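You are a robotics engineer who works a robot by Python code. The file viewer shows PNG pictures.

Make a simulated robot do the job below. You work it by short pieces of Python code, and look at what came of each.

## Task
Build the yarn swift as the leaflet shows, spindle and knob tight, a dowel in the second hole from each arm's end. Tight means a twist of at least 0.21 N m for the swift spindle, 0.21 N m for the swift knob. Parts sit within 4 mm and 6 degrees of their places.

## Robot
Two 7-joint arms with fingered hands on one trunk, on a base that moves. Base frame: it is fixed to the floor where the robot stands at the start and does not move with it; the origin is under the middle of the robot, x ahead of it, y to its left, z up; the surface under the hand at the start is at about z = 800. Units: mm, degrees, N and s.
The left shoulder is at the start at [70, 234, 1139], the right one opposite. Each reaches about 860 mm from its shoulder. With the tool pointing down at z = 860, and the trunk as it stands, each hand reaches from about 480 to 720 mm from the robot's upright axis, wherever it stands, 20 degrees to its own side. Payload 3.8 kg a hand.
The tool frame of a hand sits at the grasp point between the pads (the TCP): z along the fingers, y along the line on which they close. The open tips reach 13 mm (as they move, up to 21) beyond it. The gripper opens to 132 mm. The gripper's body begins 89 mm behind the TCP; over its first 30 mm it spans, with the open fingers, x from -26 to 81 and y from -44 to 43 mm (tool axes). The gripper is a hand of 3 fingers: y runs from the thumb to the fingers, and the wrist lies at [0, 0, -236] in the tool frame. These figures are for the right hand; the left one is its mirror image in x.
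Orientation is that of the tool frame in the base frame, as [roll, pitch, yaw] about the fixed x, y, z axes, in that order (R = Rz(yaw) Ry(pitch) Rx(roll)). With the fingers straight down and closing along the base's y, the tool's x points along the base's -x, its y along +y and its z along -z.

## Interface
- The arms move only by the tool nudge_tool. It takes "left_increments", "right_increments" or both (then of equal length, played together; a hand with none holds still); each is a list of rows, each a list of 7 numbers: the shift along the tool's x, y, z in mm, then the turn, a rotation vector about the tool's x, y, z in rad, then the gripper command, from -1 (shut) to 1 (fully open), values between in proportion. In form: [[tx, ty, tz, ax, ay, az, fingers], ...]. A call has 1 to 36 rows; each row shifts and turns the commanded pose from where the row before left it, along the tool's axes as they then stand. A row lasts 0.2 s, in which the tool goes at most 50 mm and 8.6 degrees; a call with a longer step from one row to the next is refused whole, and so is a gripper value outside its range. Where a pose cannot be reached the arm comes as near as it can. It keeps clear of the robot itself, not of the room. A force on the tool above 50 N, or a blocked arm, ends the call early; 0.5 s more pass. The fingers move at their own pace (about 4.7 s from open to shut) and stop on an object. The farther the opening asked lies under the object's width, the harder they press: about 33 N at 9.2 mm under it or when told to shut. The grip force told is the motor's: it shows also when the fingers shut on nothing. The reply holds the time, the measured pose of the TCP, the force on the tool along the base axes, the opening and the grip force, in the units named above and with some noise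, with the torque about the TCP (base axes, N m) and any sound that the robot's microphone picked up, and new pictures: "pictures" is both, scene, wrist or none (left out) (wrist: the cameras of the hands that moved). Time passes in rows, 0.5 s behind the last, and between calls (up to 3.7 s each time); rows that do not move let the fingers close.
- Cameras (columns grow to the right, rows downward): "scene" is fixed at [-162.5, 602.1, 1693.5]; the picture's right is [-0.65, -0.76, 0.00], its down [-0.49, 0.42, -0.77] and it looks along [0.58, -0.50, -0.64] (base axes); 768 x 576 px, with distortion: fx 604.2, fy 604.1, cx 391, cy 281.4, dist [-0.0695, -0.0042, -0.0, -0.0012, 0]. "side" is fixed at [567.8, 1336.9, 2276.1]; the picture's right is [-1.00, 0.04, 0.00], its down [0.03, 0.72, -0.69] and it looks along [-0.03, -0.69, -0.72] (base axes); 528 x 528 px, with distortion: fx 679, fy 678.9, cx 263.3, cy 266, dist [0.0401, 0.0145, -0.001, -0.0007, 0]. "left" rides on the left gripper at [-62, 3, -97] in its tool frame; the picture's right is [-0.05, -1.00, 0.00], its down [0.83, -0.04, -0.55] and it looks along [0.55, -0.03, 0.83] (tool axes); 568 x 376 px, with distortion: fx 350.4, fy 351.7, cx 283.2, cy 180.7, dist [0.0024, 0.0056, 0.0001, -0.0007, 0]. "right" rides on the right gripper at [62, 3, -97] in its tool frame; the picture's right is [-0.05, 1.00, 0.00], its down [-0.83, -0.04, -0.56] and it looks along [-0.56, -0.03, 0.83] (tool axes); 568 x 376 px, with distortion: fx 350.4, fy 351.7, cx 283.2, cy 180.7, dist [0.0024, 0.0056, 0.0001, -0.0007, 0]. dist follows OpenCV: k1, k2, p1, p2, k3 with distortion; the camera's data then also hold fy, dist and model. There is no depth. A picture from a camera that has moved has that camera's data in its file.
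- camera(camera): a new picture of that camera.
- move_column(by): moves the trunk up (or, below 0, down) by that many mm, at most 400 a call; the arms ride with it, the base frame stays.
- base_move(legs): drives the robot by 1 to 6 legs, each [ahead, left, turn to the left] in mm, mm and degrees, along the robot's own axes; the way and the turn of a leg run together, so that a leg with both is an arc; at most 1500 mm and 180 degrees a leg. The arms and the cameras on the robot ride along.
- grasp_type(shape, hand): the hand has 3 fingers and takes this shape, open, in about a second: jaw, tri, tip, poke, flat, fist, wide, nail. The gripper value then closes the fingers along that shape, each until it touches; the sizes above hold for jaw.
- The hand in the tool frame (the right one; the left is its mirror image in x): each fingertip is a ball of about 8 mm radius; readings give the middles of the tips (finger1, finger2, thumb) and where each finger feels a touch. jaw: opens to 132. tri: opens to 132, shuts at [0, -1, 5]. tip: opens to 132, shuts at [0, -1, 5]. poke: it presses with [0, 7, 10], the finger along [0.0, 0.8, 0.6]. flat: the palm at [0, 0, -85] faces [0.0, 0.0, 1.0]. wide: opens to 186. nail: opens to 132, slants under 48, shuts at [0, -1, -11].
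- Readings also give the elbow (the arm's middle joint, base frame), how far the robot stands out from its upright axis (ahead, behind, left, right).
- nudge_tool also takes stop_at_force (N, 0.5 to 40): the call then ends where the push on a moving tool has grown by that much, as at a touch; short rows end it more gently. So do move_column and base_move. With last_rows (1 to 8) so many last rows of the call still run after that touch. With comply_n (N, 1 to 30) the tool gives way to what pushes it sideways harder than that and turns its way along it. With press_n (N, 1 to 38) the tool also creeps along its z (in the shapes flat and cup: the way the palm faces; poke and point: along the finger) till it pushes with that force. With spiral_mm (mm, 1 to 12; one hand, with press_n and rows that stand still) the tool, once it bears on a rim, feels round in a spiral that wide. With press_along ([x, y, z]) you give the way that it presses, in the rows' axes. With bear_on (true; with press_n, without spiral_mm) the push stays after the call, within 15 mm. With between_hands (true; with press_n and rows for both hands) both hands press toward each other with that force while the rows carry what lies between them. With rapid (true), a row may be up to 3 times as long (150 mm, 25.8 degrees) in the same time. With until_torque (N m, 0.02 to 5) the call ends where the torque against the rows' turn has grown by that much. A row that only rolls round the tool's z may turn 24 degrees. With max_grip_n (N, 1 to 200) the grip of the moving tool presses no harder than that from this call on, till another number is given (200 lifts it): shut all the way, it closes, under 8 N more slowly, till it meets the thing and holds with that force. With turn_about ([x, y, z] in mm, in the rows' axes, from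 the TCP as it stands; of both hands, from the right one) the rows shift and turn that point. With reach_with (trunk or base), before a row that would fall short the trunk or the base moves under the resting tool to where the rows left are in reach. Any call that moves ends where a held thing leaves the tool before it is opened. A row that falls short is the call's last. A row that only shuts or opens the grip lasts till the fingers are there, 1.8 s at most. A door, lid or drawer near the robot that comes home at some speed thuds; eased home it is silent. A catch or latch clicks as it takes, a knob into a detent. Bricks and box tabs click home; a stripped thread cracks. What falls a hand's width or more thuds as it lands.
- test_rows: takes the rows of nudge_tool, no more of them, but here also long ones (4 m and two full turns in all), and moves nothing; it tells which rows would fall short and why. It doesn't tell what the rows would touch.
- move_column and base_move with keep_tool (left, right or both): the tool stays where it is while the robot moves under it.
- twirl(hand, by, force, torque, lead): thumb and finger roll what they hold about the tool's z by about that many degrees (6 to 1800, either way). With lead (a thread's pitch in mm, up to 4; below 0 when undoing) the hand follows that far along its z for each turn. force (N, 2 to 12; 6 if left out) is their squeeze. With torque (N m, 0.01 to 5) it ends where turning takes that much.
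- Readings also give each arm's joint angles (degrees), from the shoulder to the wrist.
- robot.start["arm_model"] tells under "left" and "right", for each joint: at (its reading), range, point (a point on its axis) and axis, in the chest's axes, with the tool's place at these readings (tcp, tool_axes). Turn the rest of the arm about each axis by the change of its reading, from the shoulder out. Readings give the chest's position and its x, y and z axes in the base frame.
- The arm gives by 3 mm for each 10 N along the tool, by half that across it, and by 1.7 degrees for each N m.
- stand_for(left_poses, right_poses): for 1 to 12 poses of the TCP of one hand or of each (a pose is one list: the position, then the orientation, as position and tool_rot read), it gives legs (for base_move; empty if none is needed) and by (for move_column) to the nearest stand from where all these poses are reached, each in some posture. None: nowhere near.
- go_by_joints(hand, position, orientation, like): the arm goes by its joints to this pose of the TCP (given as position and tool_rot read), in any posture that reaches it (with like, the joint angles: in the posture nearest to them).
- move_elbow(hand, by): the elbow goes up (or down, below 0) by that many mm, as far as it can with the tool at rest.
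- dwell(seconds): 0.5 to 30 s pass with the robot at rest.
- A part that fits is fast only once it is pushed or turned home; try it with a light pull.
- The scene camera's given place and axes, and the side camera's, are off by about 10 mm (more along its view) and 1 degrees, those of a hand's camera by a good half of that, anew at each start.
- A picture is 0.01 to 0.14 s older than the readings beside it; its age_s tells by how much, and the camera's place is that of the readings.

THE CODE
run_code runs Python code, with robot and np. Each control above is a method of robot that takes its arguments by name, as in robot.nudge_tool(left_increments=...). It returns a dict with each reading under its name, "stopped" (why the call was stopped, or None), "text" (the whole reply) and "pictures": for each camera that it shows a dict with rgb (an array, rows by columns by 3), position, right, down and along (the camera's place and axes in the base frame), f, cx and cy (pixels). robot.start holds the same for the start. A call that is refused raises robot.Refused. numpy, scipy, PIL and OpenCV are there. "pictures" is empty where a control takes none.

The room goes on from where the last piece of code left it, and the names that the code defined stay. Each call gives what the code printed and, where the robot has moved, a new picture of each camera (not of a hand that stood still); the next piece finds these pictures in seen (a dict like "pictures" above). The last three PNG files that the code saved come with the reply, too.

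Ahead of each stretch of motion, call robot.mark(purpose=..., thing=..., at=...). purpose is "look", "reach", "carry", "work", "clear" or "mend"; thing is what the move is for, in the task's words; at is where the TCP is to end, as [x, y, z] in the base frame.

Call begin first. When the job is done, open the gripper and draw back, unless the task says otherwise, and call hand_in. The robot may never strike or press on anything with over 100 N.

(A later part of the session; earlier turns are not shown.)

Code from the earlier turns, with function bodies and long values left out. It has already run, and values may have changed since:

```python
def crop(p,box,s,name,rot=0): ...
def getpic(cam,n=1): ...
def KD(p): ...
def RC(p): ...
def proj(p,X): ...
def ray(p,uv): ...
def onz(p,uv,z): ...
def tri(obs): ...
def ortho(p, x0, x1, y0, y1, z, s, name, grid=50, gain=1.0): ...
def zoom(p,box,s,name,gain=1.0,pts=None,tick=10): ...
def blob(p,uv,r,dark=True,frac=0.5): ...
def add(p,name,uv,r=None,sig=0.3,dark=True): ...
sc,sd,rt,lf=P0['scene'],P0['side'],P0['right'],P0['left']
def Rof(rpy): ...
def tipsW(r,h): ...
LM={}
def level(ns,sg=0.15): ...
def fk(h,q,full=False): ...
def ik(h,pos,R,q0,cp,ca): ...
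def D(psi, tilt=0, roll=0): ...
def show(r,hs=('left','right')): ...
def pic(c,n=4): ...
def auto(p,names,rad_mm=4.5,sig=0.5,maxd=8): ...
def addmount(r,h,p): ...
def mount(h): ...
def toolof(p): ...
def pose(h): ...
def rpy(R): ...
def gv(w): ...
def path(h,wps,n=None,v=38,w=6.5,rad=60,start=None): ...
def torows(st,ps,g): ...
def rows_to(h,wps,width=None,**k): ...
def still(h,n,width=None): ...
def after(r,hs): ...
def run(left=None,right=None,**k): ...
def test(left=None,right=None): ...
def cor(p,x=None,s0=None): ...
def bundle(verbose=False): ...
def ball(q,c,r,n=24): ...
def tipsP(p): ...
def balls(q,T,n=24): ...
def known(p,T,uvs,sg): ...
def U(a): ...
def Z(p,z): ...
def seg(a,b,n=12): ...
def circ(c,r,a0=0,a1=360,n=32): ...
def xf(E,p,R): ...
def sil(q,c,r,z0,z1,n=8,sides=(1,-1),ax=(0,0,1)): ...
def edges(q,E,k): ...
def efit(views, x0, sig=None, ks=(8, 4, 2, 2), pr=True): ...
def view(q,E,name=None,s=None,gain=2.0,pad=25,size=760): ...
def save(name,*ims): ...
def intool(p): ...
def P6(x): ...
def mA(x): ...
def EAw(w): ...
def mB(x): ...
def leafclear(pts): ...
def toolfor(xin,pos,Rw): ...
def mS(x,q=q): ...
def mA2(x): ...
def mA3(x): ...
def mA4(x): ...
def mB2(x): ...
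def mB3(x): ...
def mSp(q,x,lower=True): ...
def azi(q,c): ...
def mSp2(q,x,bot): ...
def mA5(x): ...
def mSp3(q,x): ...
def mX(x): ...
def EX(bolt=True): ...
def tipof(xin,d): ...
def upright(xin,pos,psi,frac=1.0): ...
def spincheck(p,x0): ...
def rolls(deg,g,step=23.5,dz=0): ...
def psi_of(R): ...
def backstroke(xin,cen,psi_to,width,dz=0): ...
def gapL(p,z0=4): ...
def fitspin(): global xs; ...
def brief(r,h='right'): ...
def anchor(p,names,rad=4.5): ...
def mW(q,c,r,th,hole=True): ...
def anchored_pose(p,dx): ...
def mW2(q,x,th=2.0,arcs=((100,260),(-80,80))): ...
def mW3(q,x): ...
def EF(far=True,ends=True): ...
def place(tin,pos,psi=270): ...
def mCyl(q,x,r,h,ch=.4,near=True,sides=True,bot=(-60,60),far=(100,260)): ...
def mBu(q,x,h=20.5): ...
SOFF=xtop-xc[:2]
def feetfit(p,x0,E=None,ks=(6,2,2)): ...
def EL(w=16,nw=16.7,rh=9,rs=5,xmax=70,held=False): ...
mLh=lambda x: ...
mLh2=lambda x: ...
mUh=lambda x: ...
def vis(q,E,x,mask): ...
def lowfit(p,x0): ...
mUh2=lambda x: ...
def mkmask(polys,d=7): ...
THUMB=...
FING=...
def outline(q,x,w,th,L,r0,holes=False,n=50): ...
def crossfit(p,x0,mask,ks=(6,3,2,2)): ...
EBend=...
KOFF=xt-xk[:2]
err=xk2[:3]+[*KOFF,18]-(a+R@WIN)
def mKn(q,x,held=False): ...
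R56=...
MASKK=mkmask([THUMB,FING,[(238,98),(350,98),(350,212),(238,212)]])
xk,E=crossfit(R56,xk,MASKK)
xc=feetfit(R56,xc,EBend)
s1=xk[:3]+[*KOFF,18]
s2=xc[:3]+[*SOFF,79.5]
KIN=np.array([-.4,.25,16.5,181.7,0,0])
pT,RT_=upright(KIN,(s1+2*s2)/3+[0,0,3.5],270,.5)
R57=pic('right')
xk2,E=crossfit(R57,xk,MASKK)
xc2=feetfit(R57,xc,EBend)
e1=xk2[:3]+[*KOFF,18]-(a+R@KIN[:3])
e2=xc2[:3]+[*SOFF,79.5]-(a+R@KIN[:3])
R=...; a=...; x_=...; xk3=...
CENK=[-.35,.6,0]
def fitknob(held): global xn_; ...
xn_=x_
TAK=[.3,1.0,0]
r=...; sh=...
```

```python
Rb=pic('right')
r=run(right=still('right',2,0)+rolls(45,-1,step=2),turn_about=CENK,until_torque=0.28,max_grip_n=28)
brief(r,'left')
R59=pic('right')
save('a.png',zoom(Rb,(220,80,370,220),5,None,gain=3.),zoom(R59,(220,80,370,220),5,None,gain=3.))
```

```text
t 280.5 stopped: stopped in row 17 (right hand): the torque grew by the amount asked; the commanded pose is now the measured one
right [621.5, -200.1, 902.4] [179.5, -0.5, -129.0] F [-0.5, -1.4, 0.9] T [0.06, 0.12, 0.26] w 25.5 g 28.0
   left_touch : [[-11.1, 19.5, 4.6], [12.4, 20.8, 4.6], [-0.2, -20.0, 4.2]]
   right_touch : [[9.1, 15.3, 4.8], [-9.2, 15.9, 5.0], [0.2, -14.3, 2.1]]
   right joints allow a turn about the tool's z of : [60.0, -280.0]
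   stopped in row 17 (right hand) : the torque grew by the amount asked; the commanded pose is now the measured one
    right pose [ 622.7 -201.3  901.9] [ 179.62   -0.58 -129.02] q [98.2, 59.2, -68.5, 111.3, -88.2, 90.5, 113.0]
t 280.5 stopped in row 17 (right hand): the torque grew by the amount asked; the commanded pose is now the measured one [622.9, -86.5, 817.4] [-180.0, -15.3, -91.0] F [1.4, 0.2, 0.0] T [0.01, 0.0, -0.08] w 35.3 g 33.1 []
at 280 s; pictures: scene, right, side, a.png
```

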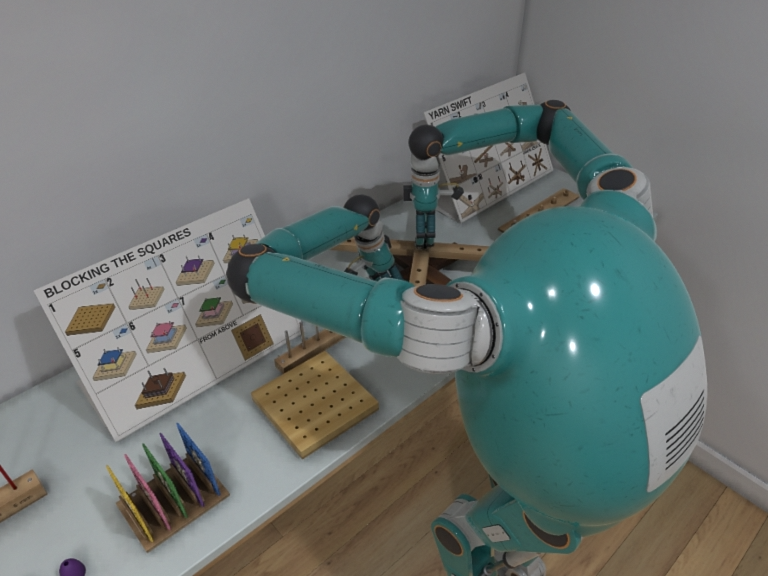

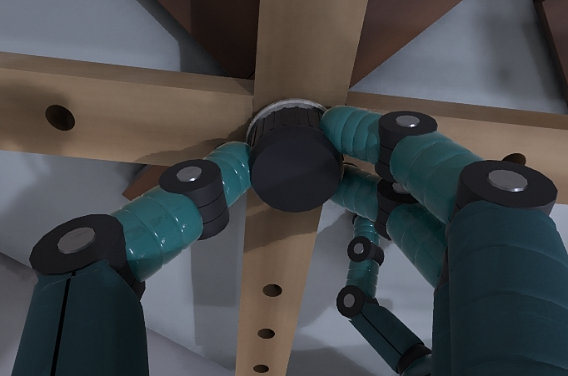

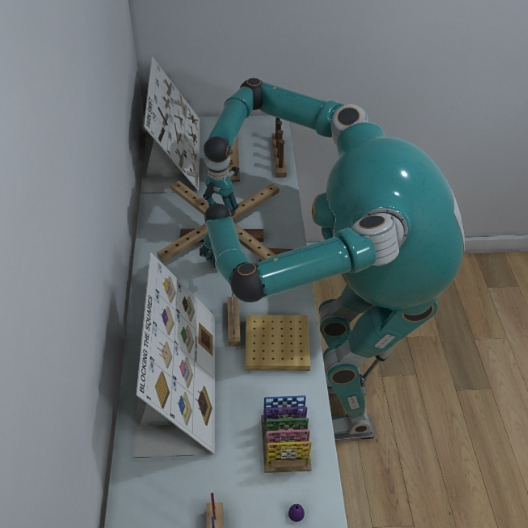

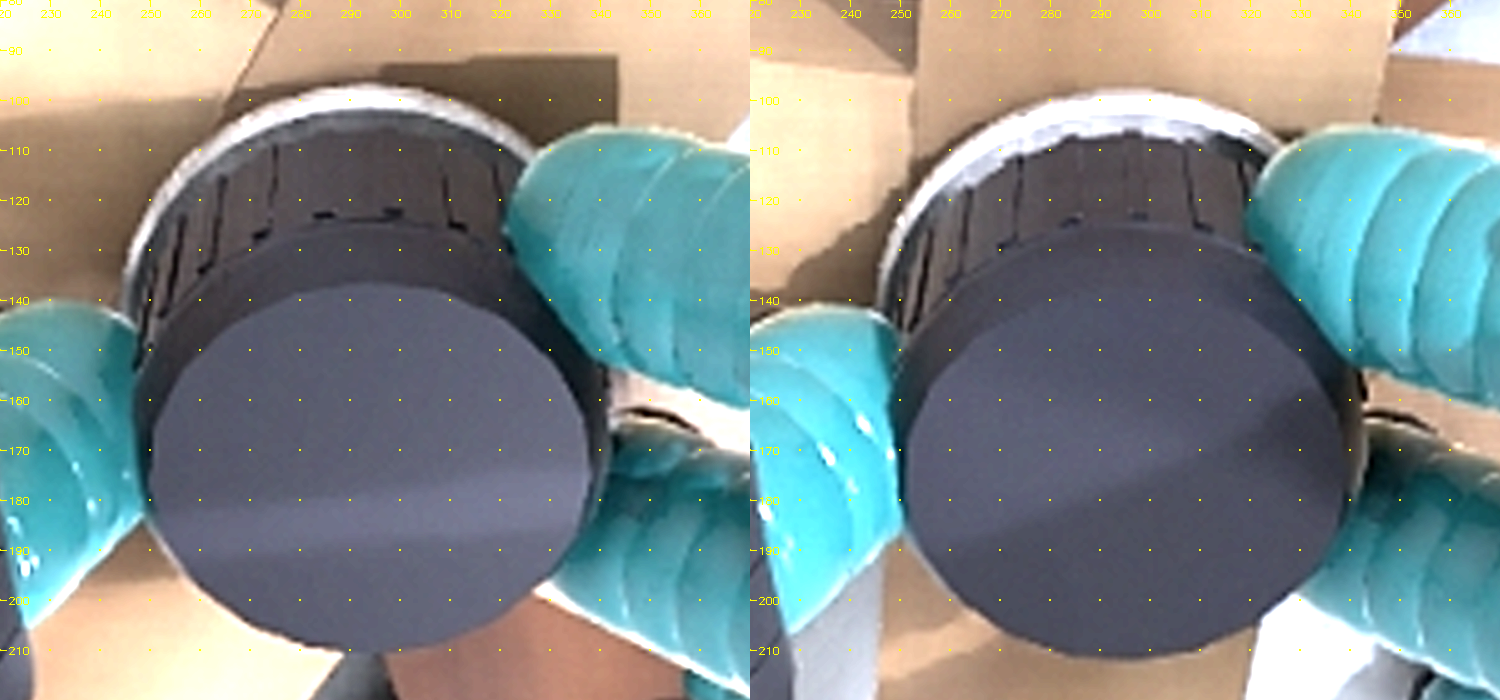

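```python
robot.mark(purpose='clear',thing='swift knob',at=[621,-200,950])
r=run(right=still('right',1,38))
R60=pic('right'); xk,E=crossfit(R60,[621.5,-199.5,881.3,0,0,310.5],MASKK,ks=(12,6,3,2))
DW=[LM[f'D{i}'] for i in range(1,5)]; print(np.round(DW,1))
pa,Ra=pose('right')
rr=rows_to('right',[(Z(pa,950),None),(Z(DW[0]+[2,0,0],965),D(270))],rad=35,width=36)
if test(right=rr+[[0,0,97,0,0,0,0],[0,0,-97,0,0,0,0]]):
    robot.mark(purpose='reach',thing='first dowel',at=Z(DW[0],868).tolist())
    r=run(right=rr)
    R61=pic('right')
save('a.png',view(cor(R60),xf(E,*P6(xk))))
```

```text
t 281.6 stopped: None
right [621.7, -200.0, 902.2] [179.8, -0.5, -129.5] F [-0.4, -0.5, 0.1] T [-0.02, 0.01, 0.05] w 39.0 g 0.0
   left_mean force : [0.72, 0.56, 0.31]
   left_touch : [[-11.0, 18.0, 3.9], [11.7, 19.6, 4.8], [-0.4, -20.4, 4.1]]
   right_mean force : [-0.6, -0.43, 0.55]
   right joints allow a turn about the tool's z of : [60.0, -280.0]
    right pose [ 621.8 -199.5  901.5] [ 179.85   -0.5  -129.54] q [98.2, 59.2, -68.6, 111.4, -88.4, 90.5, 113.6]
fit [ 621.83 -197.8   880.93   -0.34   -0.22  311.44] +- [0.04 0.04 0.12 0.05 0.07 0.02] med px 0.11
[[ 417.6 -524.1  928. ]
 [ 418.6 -579.   928. ]
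 [ 419.3 -633.7  928. ]
 [ 420.  -688.1  928. ]]
every row is in reach
right fingertips at the last pose, as now bent (base frame): [[393.0, -538.0, 960.0], [394.0, -514.0, 960.0], [447.0, -526.0, 961.0]]
t 285.2 stopped: None
right [420.5, -526.3, 965.7] [-180.0, 0.4, -90.0] F [-0.3, -0.6, -0.5] T [0.02, 0.0, -0.05] w 35.9 g 0.0
   left_touch : [[-11.7, 19.0, 4.6], [12.4, 19.5, 4.6], [-0.2, -19.8, 4.2]]
   right joints allow a turn about the tool's z of : [160.0, -190.0]
    right pose [ 420.5 -525.8  964.9] [-179.85    0.22  -89.81] q [85.8, 140.0, -73.7, 134.4, -67.6, 73.2, 14.8]
at 285 s; pictures: scene, right, side, a.png
```

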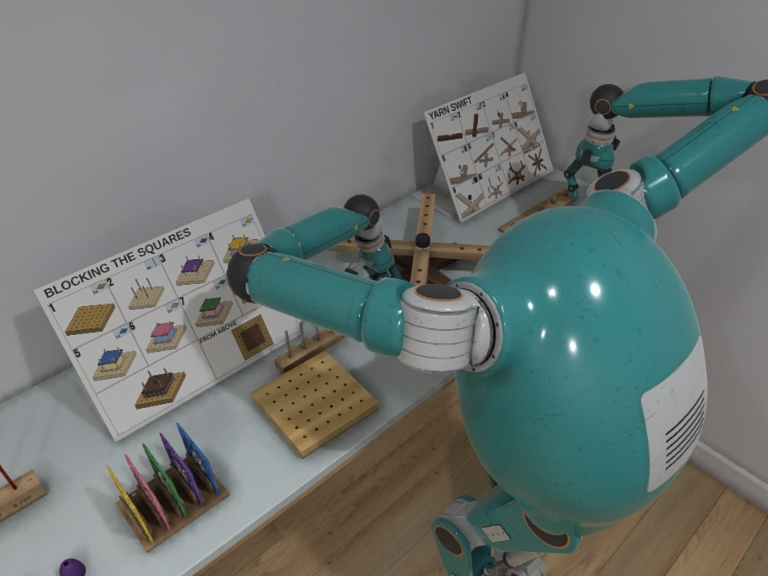

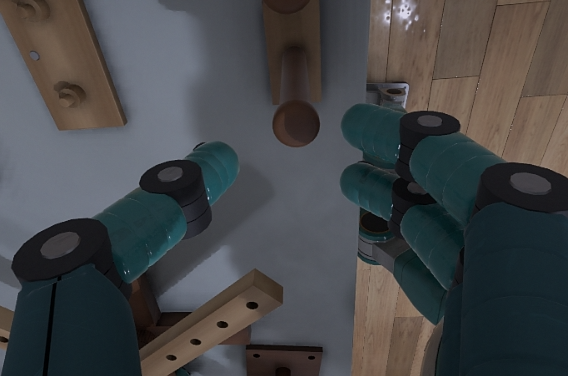

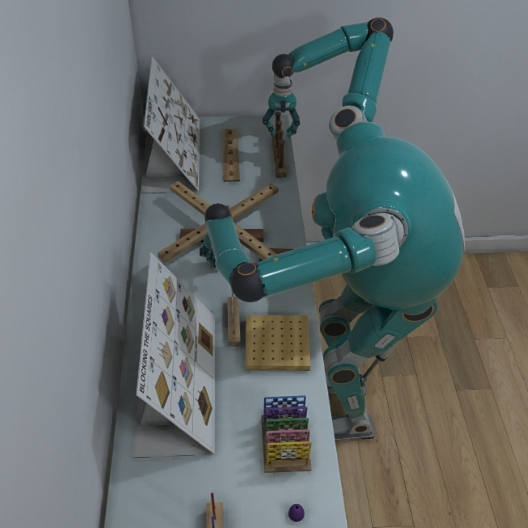

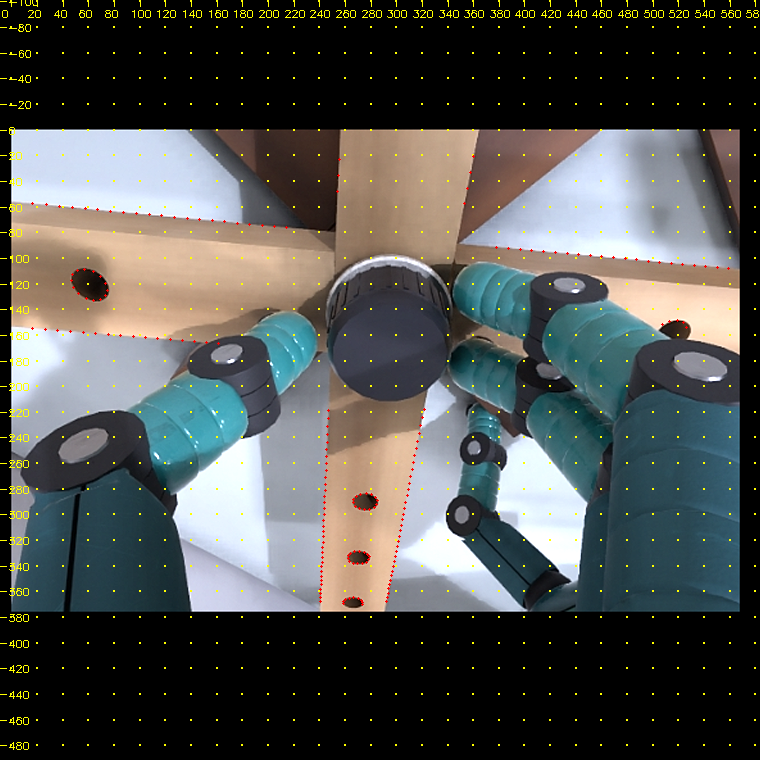

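```python
def loc(q,x):
    p,R=P6(x); ql=dict(q); ql['position']=R.T@(q['position']-p); return p,R,ql,azi(ql,(0,0))
def mD(q,x,rh,rb,L,hh=4,s0=-30):
    p,R,ql,a=loc(q,x)
    return xf(np.vstack([circ((0,0,-1.5),rh,a+95,a+265,16),circ((0,0,-1.5),rh,a-70,a+70,12),sil(ql,(0,0,0),rb,-L+2,s0,12),circ((0,0,-L),rb,a-70,a+70,10)]),p,R)
qs=[cor(R61),cor(rt),cor(sc)]
xd=efit([(q,(lambda x,q=q,i=i:mD(q,[*(x[:3]+x[6+3*i:9+3*i]),0,0,0],*x[3:6]))) for i,q in enumerate(qs)],[*DW[0],10.5,8,100]+[0]*9,[3,3,3,2,2,8]+[1]*3+[.3]*6,ks=(5,3,2,2))
save('a.png',*[view(q,mD(q,[*(xd[:3]+xd[6+3*i:9+3*i]),0,0,0],*xd[3:6]),gain=2.5,pad=8,size=600) for i,q in enumerate(qs)])
```

```text
fit [ 417.62 -524.29  928.95   10.76    7.9   106.05    0.82    0.22    1.44    0.06   -0.04    0.03   -0.14    0.01   -0.15] +- [0.28 0.3  0.45 0.05 0.06 0.39 0.29 0.41 0.6  0.24 0.27 0.29 0.24 0.29 0.29] med px 0.2
at 285 s; pictures: a.png
```

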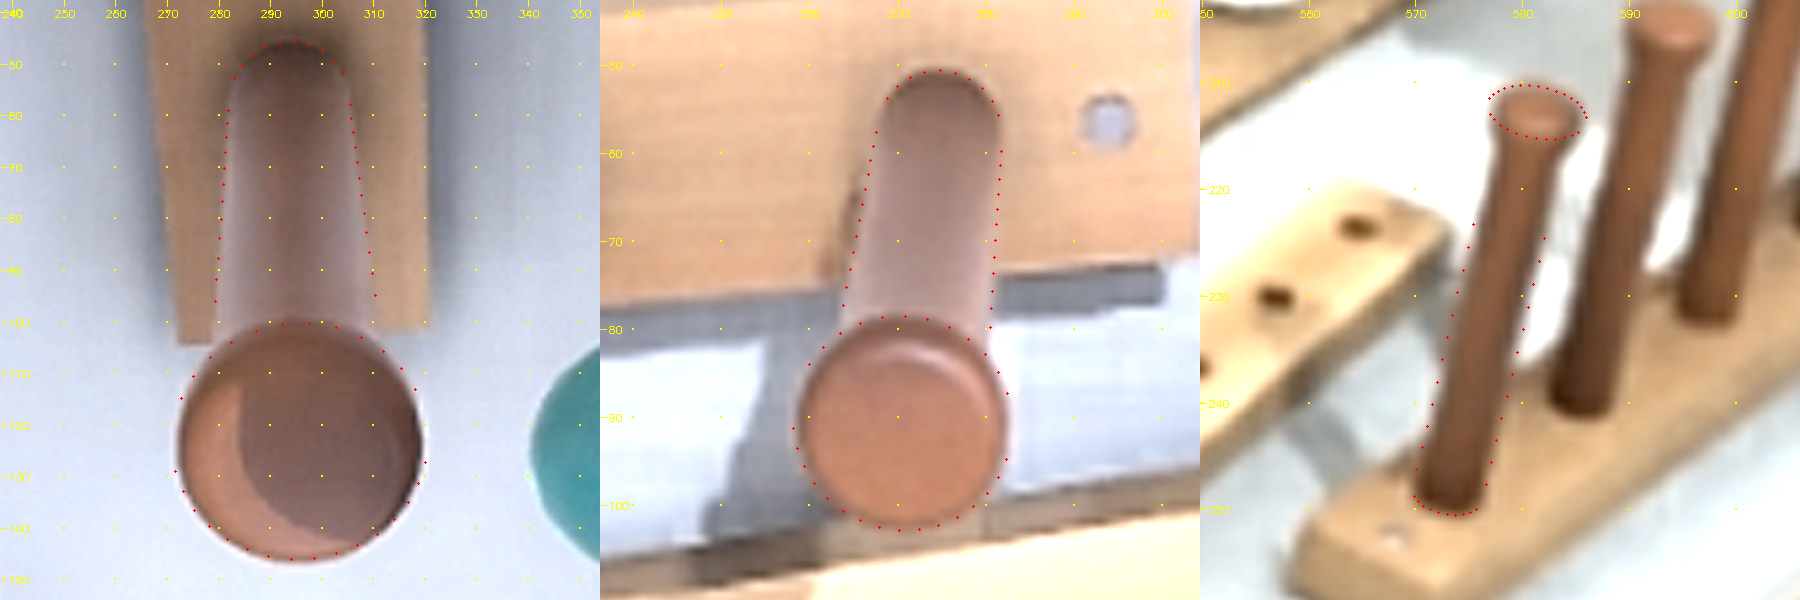

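```python
DP=xd[:3]+xd[6:9]
pT,RT_=place([-.3,1.6,-59],DP)
r=run(right=rows_to('right',[(pT+[0,0,78],RT_),(pT,None)],n=6,rad=6))
R62=pic('right'); q=intool(R62)
def mD2(q,x,held=True,pin=0):
    # origin at the shoulder
    p,R,ql,a=loc(q,x)
    E=[circ((0,0,104.5),10.6,a+110,a+250,16),sil(ql,(0,0,0),8,62,92,10),sil(ql,(0,0,0),8,2,10 if held else 55,6),circ((0,0,0.3),8,a-70,a+70,12)]
    if held: E.append(sil(ql,(0,0,0),8,10,28,5,sides=(1,)))
    return xf(np.vstack(E),p,R)
xd_=efit([(q,lambda x:mD2(q,x,False))],[-.3,1.6,47,180,0,0],[3,3,1.5,.7,.7,.01],ks=(10,5,2,2))
save('a.png',view(q,mD2(q,xd_,False),gain=2.5))
```

```text
t 286.8 stopped: None
right [420.3, -523.5, 872.8] [179.6, -0.3, -89.8] F [0.5, 0.1, -0.2] T [0.0, -0.01, -0.03] w 35.9 g 0.0
   left_touch : [[-10.8, 20.5, 4.5], [11.9, 20.5, 5.4], [0.1, -20.4, 3.7]]
   right joints allow a turn about the tool's z of : [150.0, -190.0]
    right pose [ 418.9 -524.8  872.7] [179.79  -0.1  -89.82] q [78.7, 132.2, -85.6, 136.7, -82.6, 57.3, 22.1]
fit [ -5.07   1.22  47.71 180.26  -2.    -0.  ] +- [0.19 0.1  0.16 0.07 0.18 0.01] med px 0.37
at 287 s; pictures: scene, right, side, a.png
```

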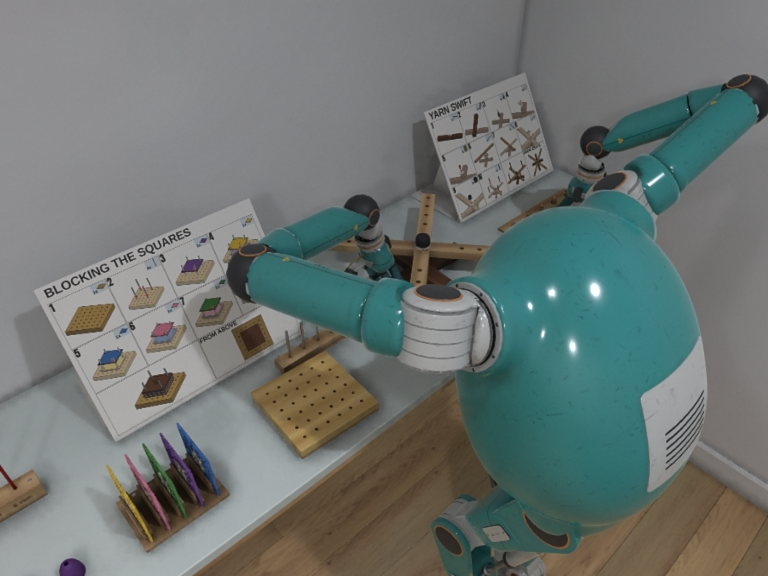

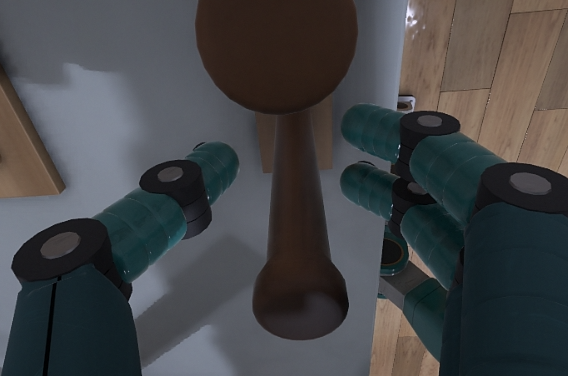

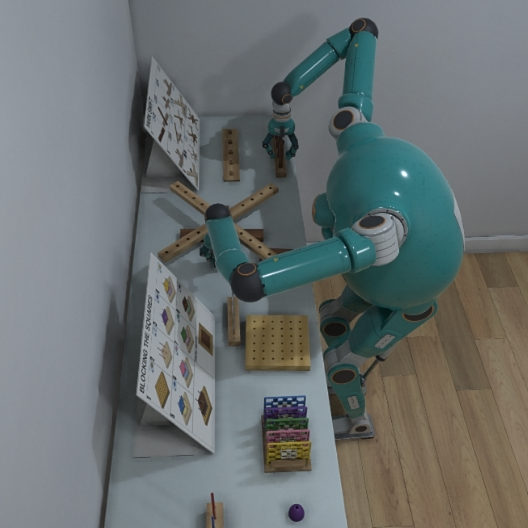

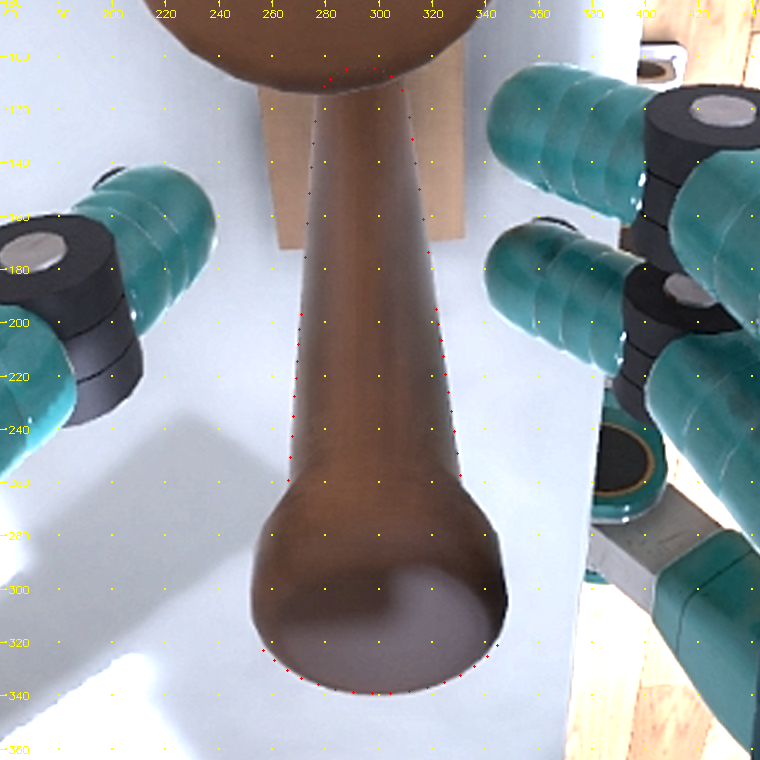

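```python
a,R=toolof(R62); z0=a[2]-(DP[2]-106)
def mD3(q,x):
    p,R,ql,a=loc(q,x); return xf(np.vstack([circ((0,0,104.5),10.3,a+110,a+250,16),sil(ql,(0,0,0),7.9,12,85,20)]),p,R)
xd_=efit([(q,lambda x:mD3(q,x))],[-.3,1.6,z0,180,0,0],[3,3,.7,.3,.2,.01],ks=(10,5,2,2))
e=np.clip([xd_[0]+.3,xd_[1]-1.6],-1.5,1.5)*.7
r=run(right=[[*e,0,0,0,0,gv(26)]]+still('right',3,0),max_grip_n=8); print(r['right_fingertips'])
if r['right_grip_force']>4 and r['right_width']>1.5:
    robot.mark(purpose='carry',thing='first dowel',at=[494,-311,930])
    pa,Ra=pose('right')
    r=run(right=torows((pa,Ra),[(pa+[0,0,dz],Ra) for dz in(2,6,11,16,21,26)],-1),stop_at_force=8)
    R63=pic('right')
```

```text
fit [ -2.54   0.91  47.77 180.49  -0.14  -0.  ] +- [0.33 0.09 0.17 0.08 0.19 0.01] med px 0.46
t 288.8 stopped: None
right [419.8, -523.3, 871.8] [179.7, -0.2, -89.9] F [-0.3, 0.8, 0.2] T [0.03, 0.01, -0.04] w 7.2 g 8.1
   left_mean force : [-0.6, 0.14, 0.63]
   left_touch : [[-10.9, 19.7, 3.8], [11.4, 19.6, 4.8], [0.3, -20.2, 4.0]]
   right_mean force : [-0.21, -0.09, 0.05]
   right_touch : [[6.1, 5.6, 5.8], [-7.2, 8.4, 4.5], [-0.9, -5.8, 3.1]]
   right joints allow a turn about the tool's z of : [150.0, -190.0]
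    right pose [ 419.7 -524.4  872. ] [179.8  -0.3 -89.9] q [78.7, 132.0, -85.5, 136.8, -82.7, 57.4, 22.4]
[[11.9, 9.8, 5.4], [-12.3, 12.2, 5.5], [0.5, -10.9, 3.2]]
t 290.5 stopped: None
right [418.7, -524.9, 896.9] [179.7, -0.2, -89.9] F [-0.4, -0.4, -0.4] T [0.01, 0.0, -0.01] w 7.1 g 7.9
   left_touch : [[-10.4, 20.1, 3.0], [11.8, 19.0, 5.0], [1.1, -19.6, 4.1]]
   right_touch : [[6.1, 6.0, 5.4], [-7.1, 7.5, 4.8], [-1.2, -5.0, 3.9]]
   right joints allow a turn about the tool's z of : [150.0, -190.0]
    right pose [ 420.  -523.7  897.6] [179.71  -0.32 -89.9 ] q [80.2, 134.9, -81.9, 136.9, -78.1, 61.3, 19.9]
at 291 s; pictures: scene, right, side
```

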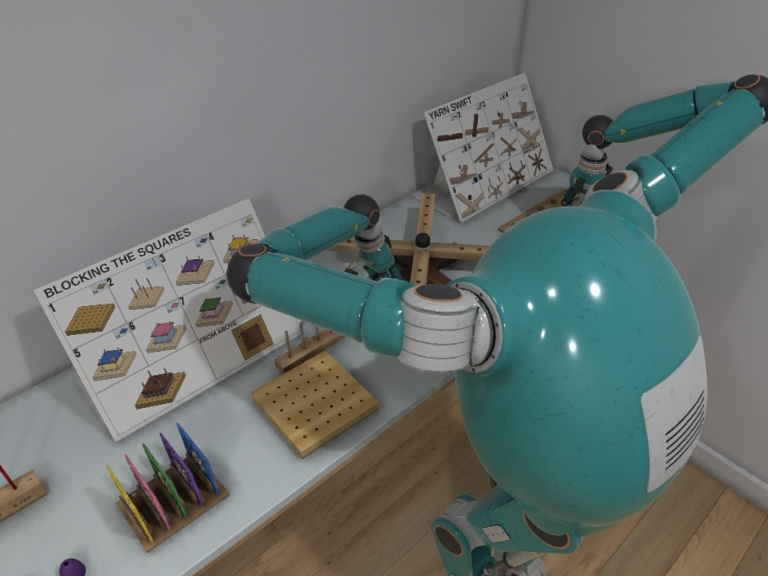

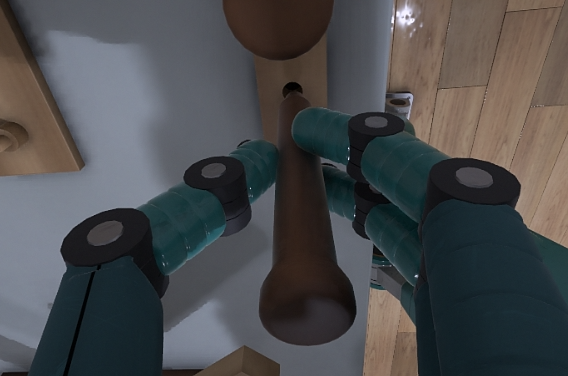

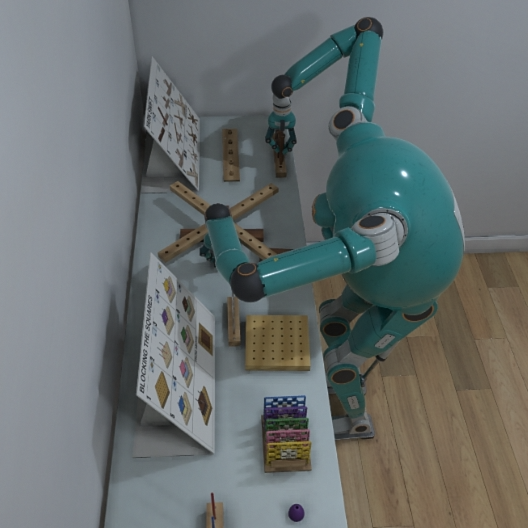

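```python
def holepos(x,k,d=170): return x[:3]+Rof(x[3:6])@(d*U(90*k))
H=holepos(xk,0); print(H)
pa,Ra=pose('right')
rr=rows_to('right',[([450,-500,968],D(270)),([H[0]+.5,H[1],975],None)],rad=40)
if test(right=rr+[[0,0,47,0,0,0,-1]]):
    robot.mark(purpose='carry',thing='first dowel',at=Z(H,929).tolist())
    r=run(right=rr)
    R64=pic('right',6); SC64=pic('scene',6); SD64=pic('side',6)
    save('a.png',zoom(R64,(250,55,340,145),9,None,gain=2.5),zoom(SC64,(400,140,490,230),9,None,gain=1.8))
```

```text
[ 734.33096866 -325.24520576  881.56611347]
every row is in reach
right fingertips at the last pose, as now bent (base frame): [[726.0, -338.0, 924.0], [723.0, -314.0, 924.0], [746.0, -326.0, 925.0]]
t 293.9 stopped: None
right [734.5, -326.3, 976.3] [-179.9, 0.1, -90.3] F [0.0, -0.1, 0.0] T [-0.01, -0.01, 0.01] w 6.9 g 7.9
   left_touch : [[-10.6, 19.4, 4.0], [12.1, 20.7, 4.7], [-0.2, -19.9, 3.5]]
   right_touch : [[5.5, 7.3, 4.2], [-6.7, 7.6, 4.8], [-1.6, -5.0, 4.1]]
   right joints allow a turn about the tool's z of : [130.0, -210.0]
    right pose [ 734.1 -326.1  976.2] [179.99   0.09 -90.28] q [101.4, 65.4, -63.9, 83.3, -85.5, 98.4, 41.9]
at 294 s; pictures: scene, right, side, a.png
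```

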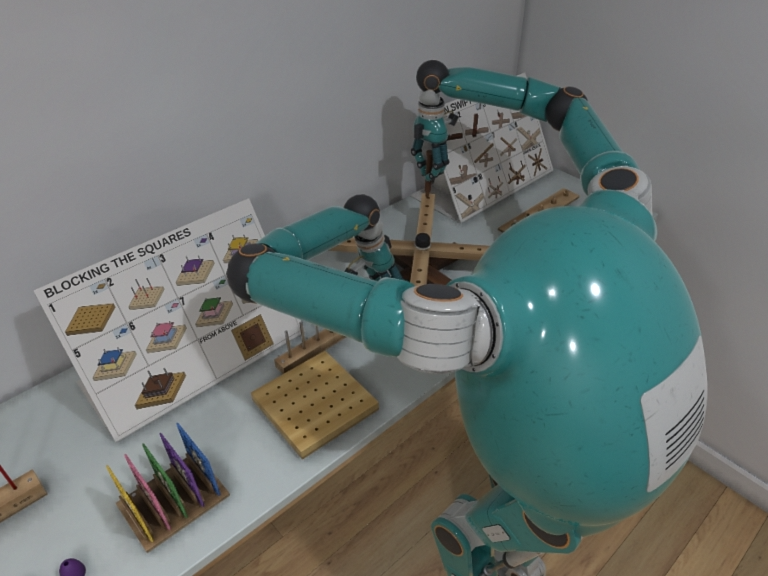

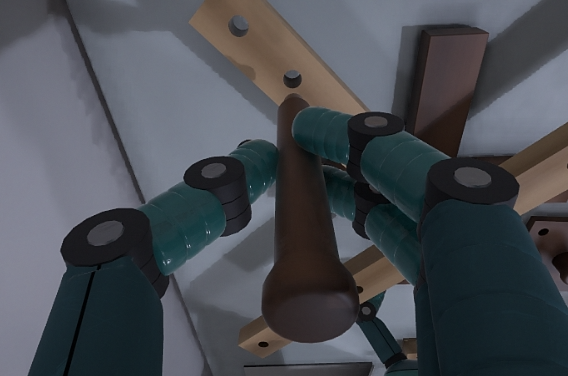

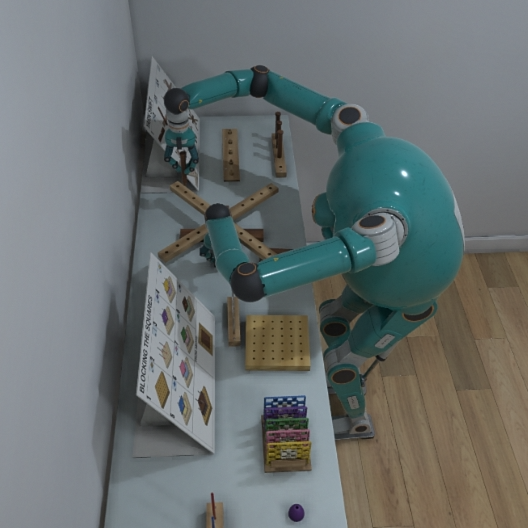

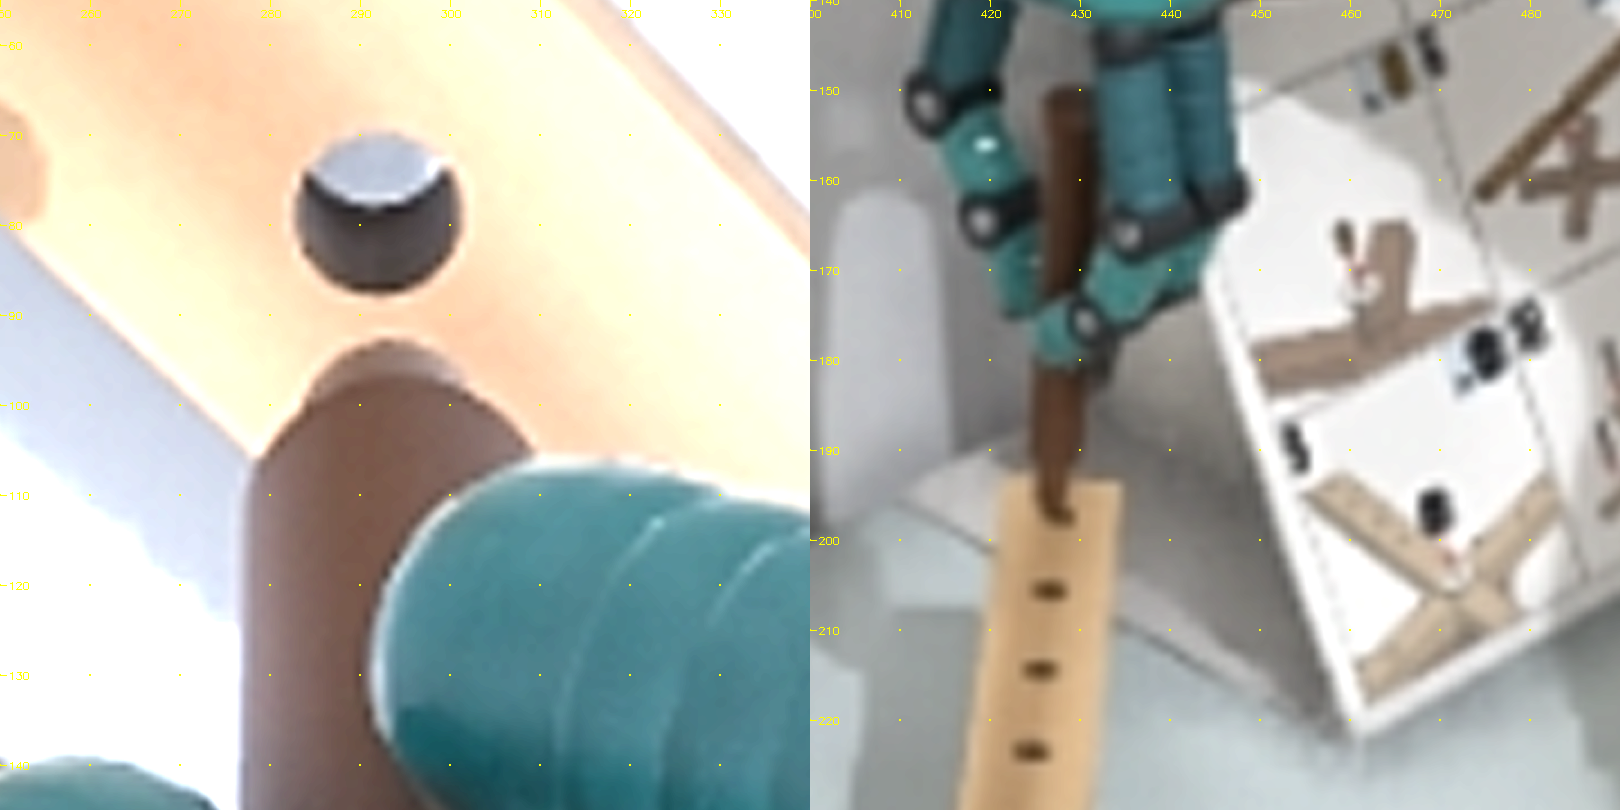

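```python
def mD4(q,x,pin=None,base=True):
    p,R,ql,a=loc(q,x)
    E=[circ((0,0,104.5),10.3,a+125,a+235,14),sil(ql,(0,0,0),7.9,70,85,6),sil(ql,(0,0,0),7.9,2,25,6,sides=(1,))]
    if base: E+=[circ((0,0,.3),7.9,a+35,a+80,6),circ((0,0,.3),7.9,a-70,a-40,4),circ((0,0,.3),7.9,a-25,a+20,5)]
    if pin is not None: E.append(circ((0,0,-pin[0]),pin[1],a-55,a+55,10))
    return xf(np.vstack(E),p,R)
q=intool(R64)
xd_=efit([(q,lambda x:mD4(q,x,x[6:8]))],[-.3,1.,48,181,0,0,15,4.9],[3,3,.5,2,2,.01,3,.2],ks=(6,3,2,2))
PIN=xd_[6:8].copy()
DMASK=mkmask([[(280,135),(235,138),(222,155),(182,165),(178,185),(125,207),(75,215),(58,245),(62,275),(25,376),(168,376),(168,275),(255,225),(282,190)],[(288,104),(380,108),(405,112),(406,130),(450,155),(500,160),(522,185),(520,210),(568,300),(568,376),(412,376),(410,290),(350,230),(345,220),(290,205)],[(274,90),(312,90),(342,260),(362,300),(355,335),(310,348),(265,330),(258,295),(272,260)]],5)
xk2,E=crossfit(R64,xk,DMASK,ks=(8,4,2,2))
H=holepos(xk2,0); a,R=toolof(R64); print('hole',H,'tip',a+R@tipof(xd_,-17)[:3])
save('a.png',view(q,mD4(q,xd_,PIN),gain=2.),view(cor(R64),xf(E,*P6(xk2))))
```

```text
fit [ -0.94   1.73  46.31 181.15   0.12   0.    13.08   4.85] +- [0.1  0.05 0.19 0.05 0.17 0.01 0.65 0.18] med px 0.16
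fit [ 620.35 -198.2   881.66   -0.47   -0.24  311.53] +- [0.06 0.09 0.09 0.03 0.08 0.03] med px 0.12
hole [ 733.05708346 -325.4677821   882.38850932] tip [ 732.65952723 -325.08602705  912.89604816]
at 294 s; pictures: a.png
```

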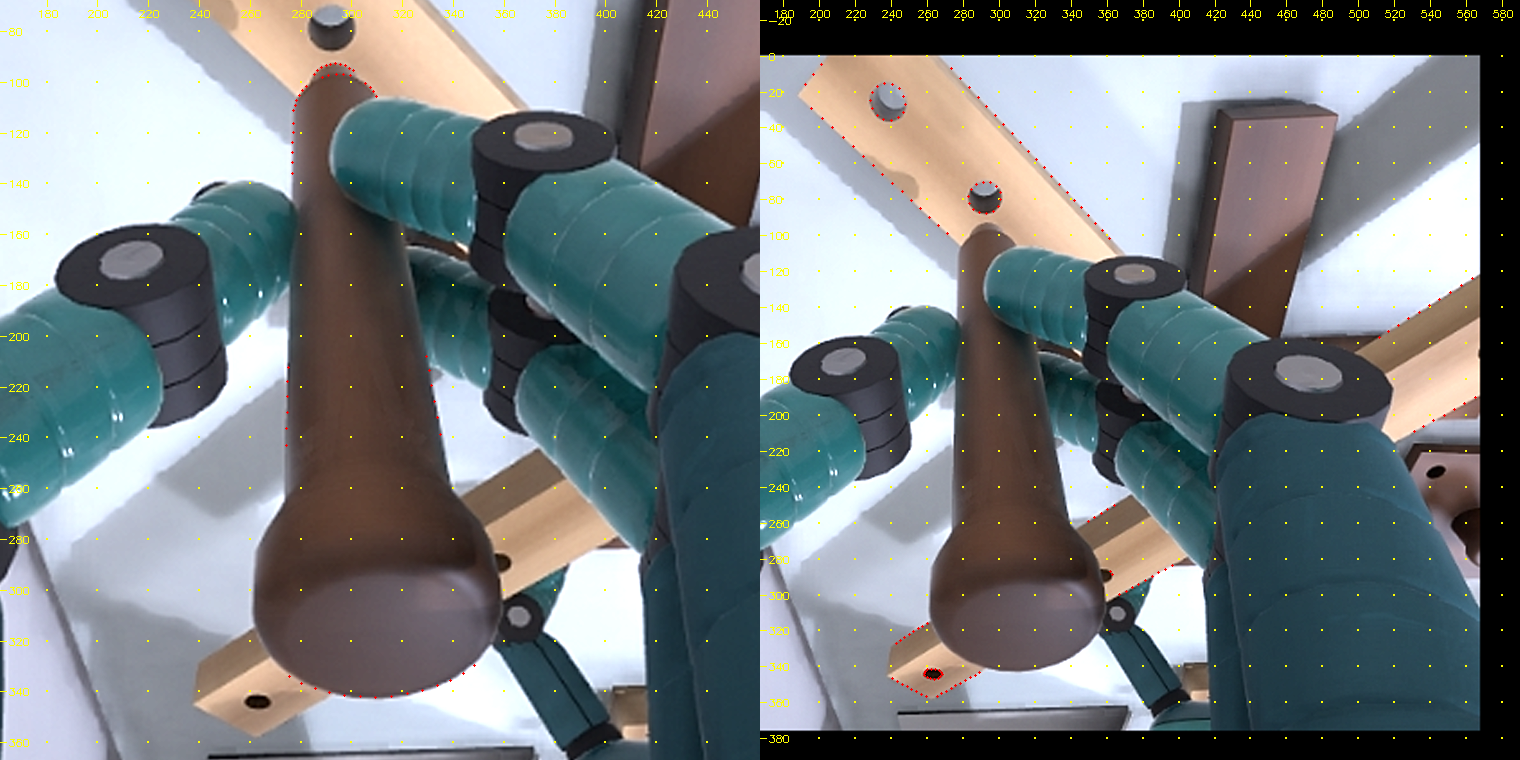

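```python
def dowelfit(p,x0,ks=(6,3,2,2),zs=.5):
    q=intool(p); return efit([(q,lambda x:mD4(q,x,PIN))],x0[:6],[3,3,zs,2,2,.01],ks=ks)
def approach(k,psi):
    global xk2,xd_,err,RN
    H=holepos(xk2,k); TIP=tipof(xd_[:6],-15)
    pT,RT_=upright(TIP,H+[0,0,5],psi,1.0)
    run(right=rows_to('right',[(pT+[0,0,12],RT_),(pT,None)],n=4,rad=5))
    RN=pic('right'); xd_=dowelfit(RN,xd_,ks=(2,2)); xk2,E=crossfit(RN,xk2,DMASK,ks=(6,3,2,2)); a,R=toolof(RN)
    err=holepos(xk2,k)-(a+R@tipof(xd_,-15)[:3]); print('hole - tip',err.round(2),'axis',(R@Rof(xd_[3:6])[:,2]).round(3))
def insert(k):
    global RN,xk2
    pa,Ra=pose('right'); tot=-err[2]+15
    r=run(right=torows((pa,Ra),[(pa+[.8*err[0],.8*err[1],-dz],Ra) for dz in(2,4,6,8,10.5,13,15.5,18,tot,tot+1.2)],-1),stop_at_force=3)
    depth(k); return r
def depth(k):
    global RN,xk2
    RN=pic('right'); q=intool(RN); x=efit([(q,lambda x:mD4(q,x))],xd_[:6],[.5,3,4,2,2,.01],ks=(6,3,2,2)); xk2,E=crossfit(RN,xk2,DMASK,ks=(6,3,2,2)); a,R=toolof(RN)
    print('shoulder - hole',(a+R@x[:3]-holepos(xk2,k)).round(2),'axis',(R@Rof(x[3:6])[:,2]).round(3))
approach(0,270)
if np.abs(err[:2]).max()<2: r=insert(0)
SC65=pic('scene',6)
save('a.png',zoom(RN,(250,55,340,145),9,None,gain=2.),zoom(SC65,(400,150,490,240),9,None,gain=1.8))
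```

```text
t 295.1 stopped: None
right [736.8, -326.9, 948.5] [179.1, 0.2, -89.8] F [0.4, -0.1, 0.8] T [-0.01, -0.01, 0.01] w 6.9 g 7.8
   left_touch : [[-11.6, 20.4, 4.2], [12.5, 20.5, 5.6], [0.3, -19.6, 3.5]]
   right_touch : [[6.2, 6.5, 5.2], [-7.2, 7.6, 4.9], [-0.5, -5.4, 4.3]]
   right joints allow a turn about the tool's z of : [130.0, -210.0]
    right pose [ 737.  -327.7  948.9] [179.08   0.25 -89.75] q [99.0, 64.4, -64.6, 82.5, -86.4, 96.3, 40.6]
fit [ -0.75   1.8   46.   181.11  -0.11  -0.  ] +- [0.09 0.06 0.17 0.05 0.14 0.01] med px 0.14
fit [ 620.63 -198.95  881.04   -0.47   -0.26  311.56] +- [0.07 0.09 0.08 0.04 0.09 0.03] med px 0.12
hole - tip [-1.13  0.51 -6.07] axis [-0.003 -0.006  1.   ]
t 297.3 stopped: None
right [735.9, -325.7, 925.9] [179.1, 0.2, -89.8] F [0.1, -0.5, 0.2] T [0.0, 0.0, 0.0] w 6.9 g 8.2
   left_touch : [[-11.2, 20.4, 4.0], [12.5, 19.9, 4.8], [-0.2, -19.9, 4.0]]
   right_touch : [[6.0, 6.5, 5.6], [-6.9, 7.6, 4.9], [-1.2, -4.8, 3.1]]
   right joints allow a turn about the tool's z of : [130.0, -210.0]
    right pose [ 735.1 -326.3  927.7] [179.06   0.33 -89.69] q [96.8, 64.2, -65.1, 83.5, -87.5, 94.0, 41.1]
fit [  0.24   1.11  46.17 181.96   1.55   0.  ] +- [0.09 0.07 0.18 0.06 0.18 0.01] med px 0.14
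fit [ 620.42 -198.56  882.27   -0.17    1.    311.72] +- [0.06 0.08 0.09 0.04 0.08 0.03] med px 0.11
shoulder - hole [-0.27 -0.82  2.28] axis [-0.018  0.021  1.   ]
at 297 s; pictures: scene, right, side, a.png
```

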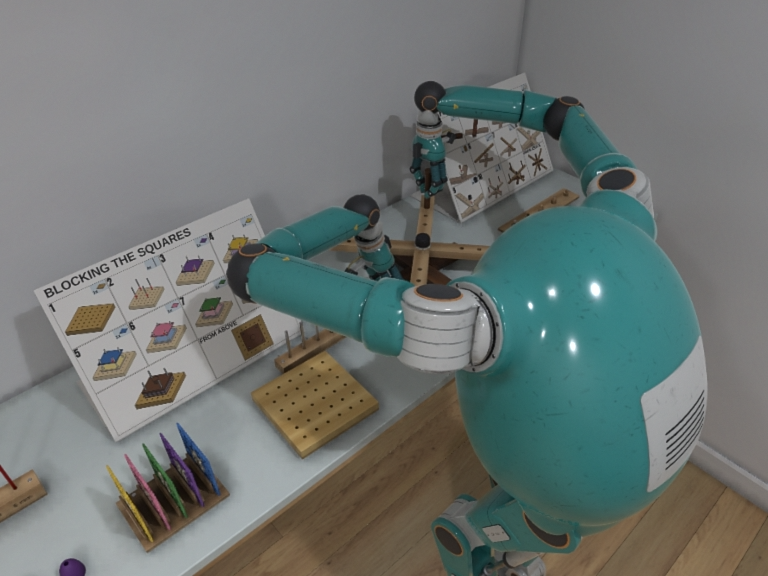

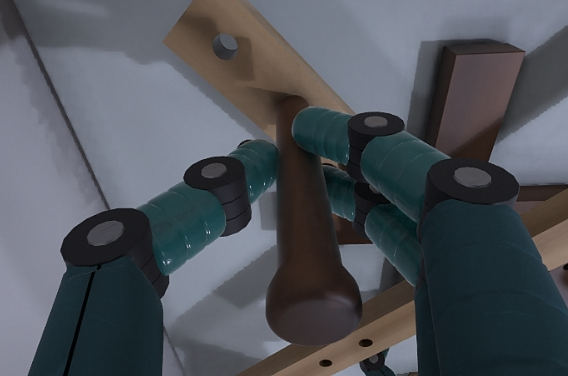

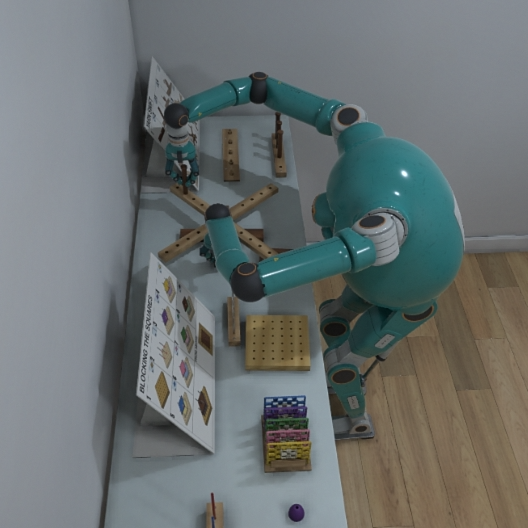

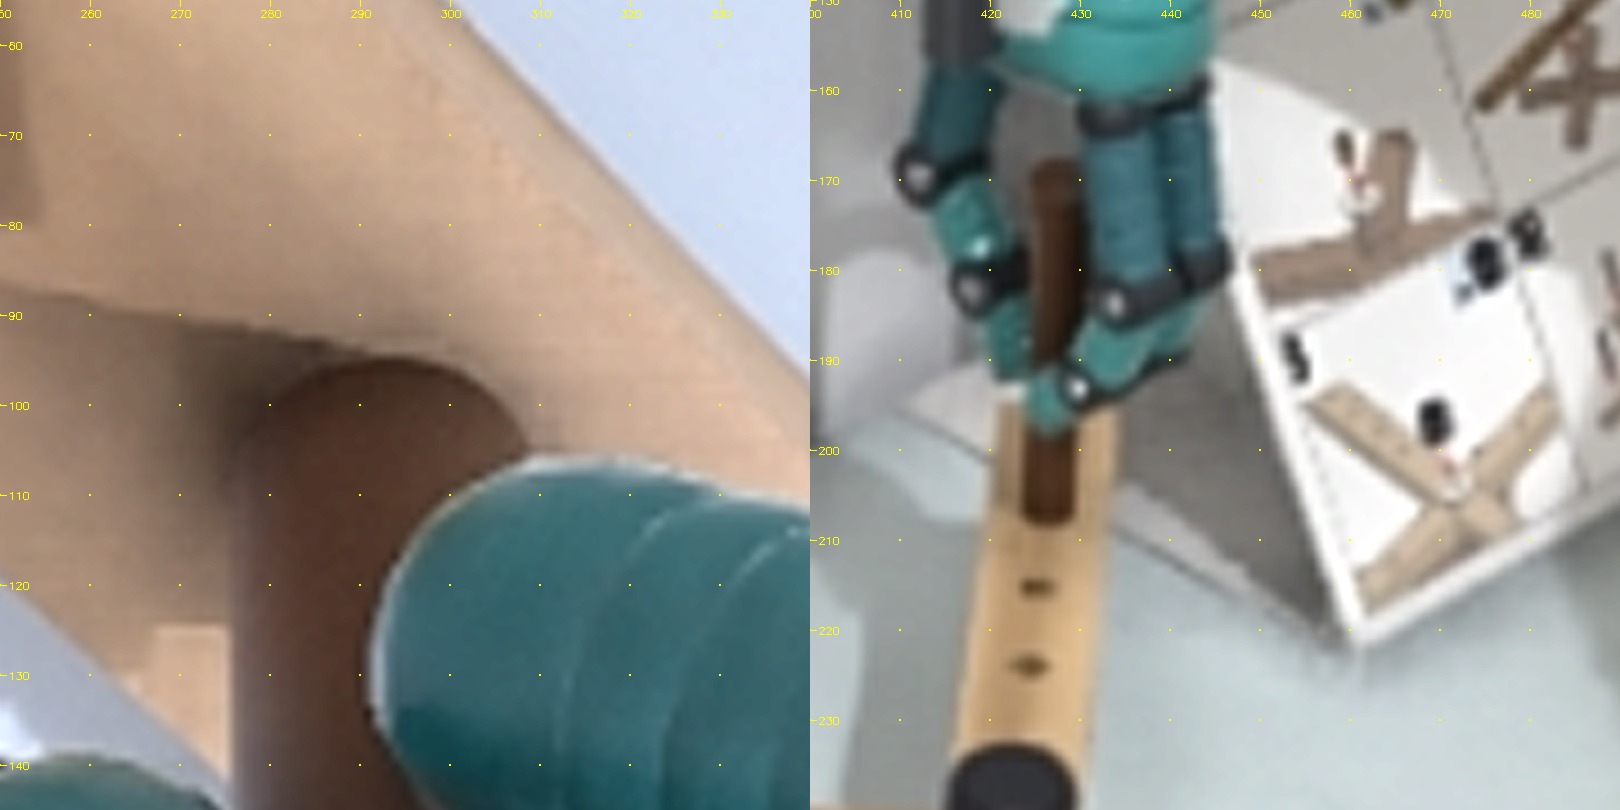

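```python
robot.mark(purpose='work',thing='first dowel',at=[736,-327,923])
pa,Ra=pose('right')
r=run(right=torows((pa,Ra),[(pa+[1.0,-1.2,-dz],Ra) for dz in(.5,1.5,2.5,3.5,4.5,5.5,6.5,7.5)],-1),stop_at_force=4)
depth(0); SC66=pic('scene',6)
save('a.png',zoom(RN,(250,55,340,145),9,None,gain=2.),zoom(SC66,(400,150,490,240),9,None,gain=1.8))
```

```text
t 299.1 stopped: None
right [736.9, -326.8, 919.7] [179.2, 0.4, -89.8] F [-0.6, -0.2, 3.0] T [-0.02, -0.03, 0.02] w 7.0 g 8.1
   left_touch : [[-11.2, 20.3, 3.8], [11.8, 20.3, 6.1], [0.1, -19.9, 4.0]]
   right_touch : [[6.5, 5.9, 4.8], [-7.2, 8.2, 5.0], [-0.3, -4.9, 3.6]]
   right joints allow a turn about the tool's z of : [130.0, -210.0]
    right pose [ 736.1 -327.4  920.6] [179.12   0.33 -89.75] q [96.2, 64.0, -65.2, 83.3, -87.9, 93.3, 40.9]
fit [ -0.52   1.7   46.   181.18   0.42   0.  ] +- [0.1  0.09 0.19 0.07 0.18 0.01] med px 0.18
fit [ 619.87 -197.96  881.59    0.11   -1.9   311.03] +- [0.08 0.1  0.1  0.05 0.13 0.04] med px 0.12
shoulder - hole [  2.3   -0.44 -12.57] axis [-0.005  0.002  1.   ]
at 299 s; pictures: scene, right, side, a.png
```

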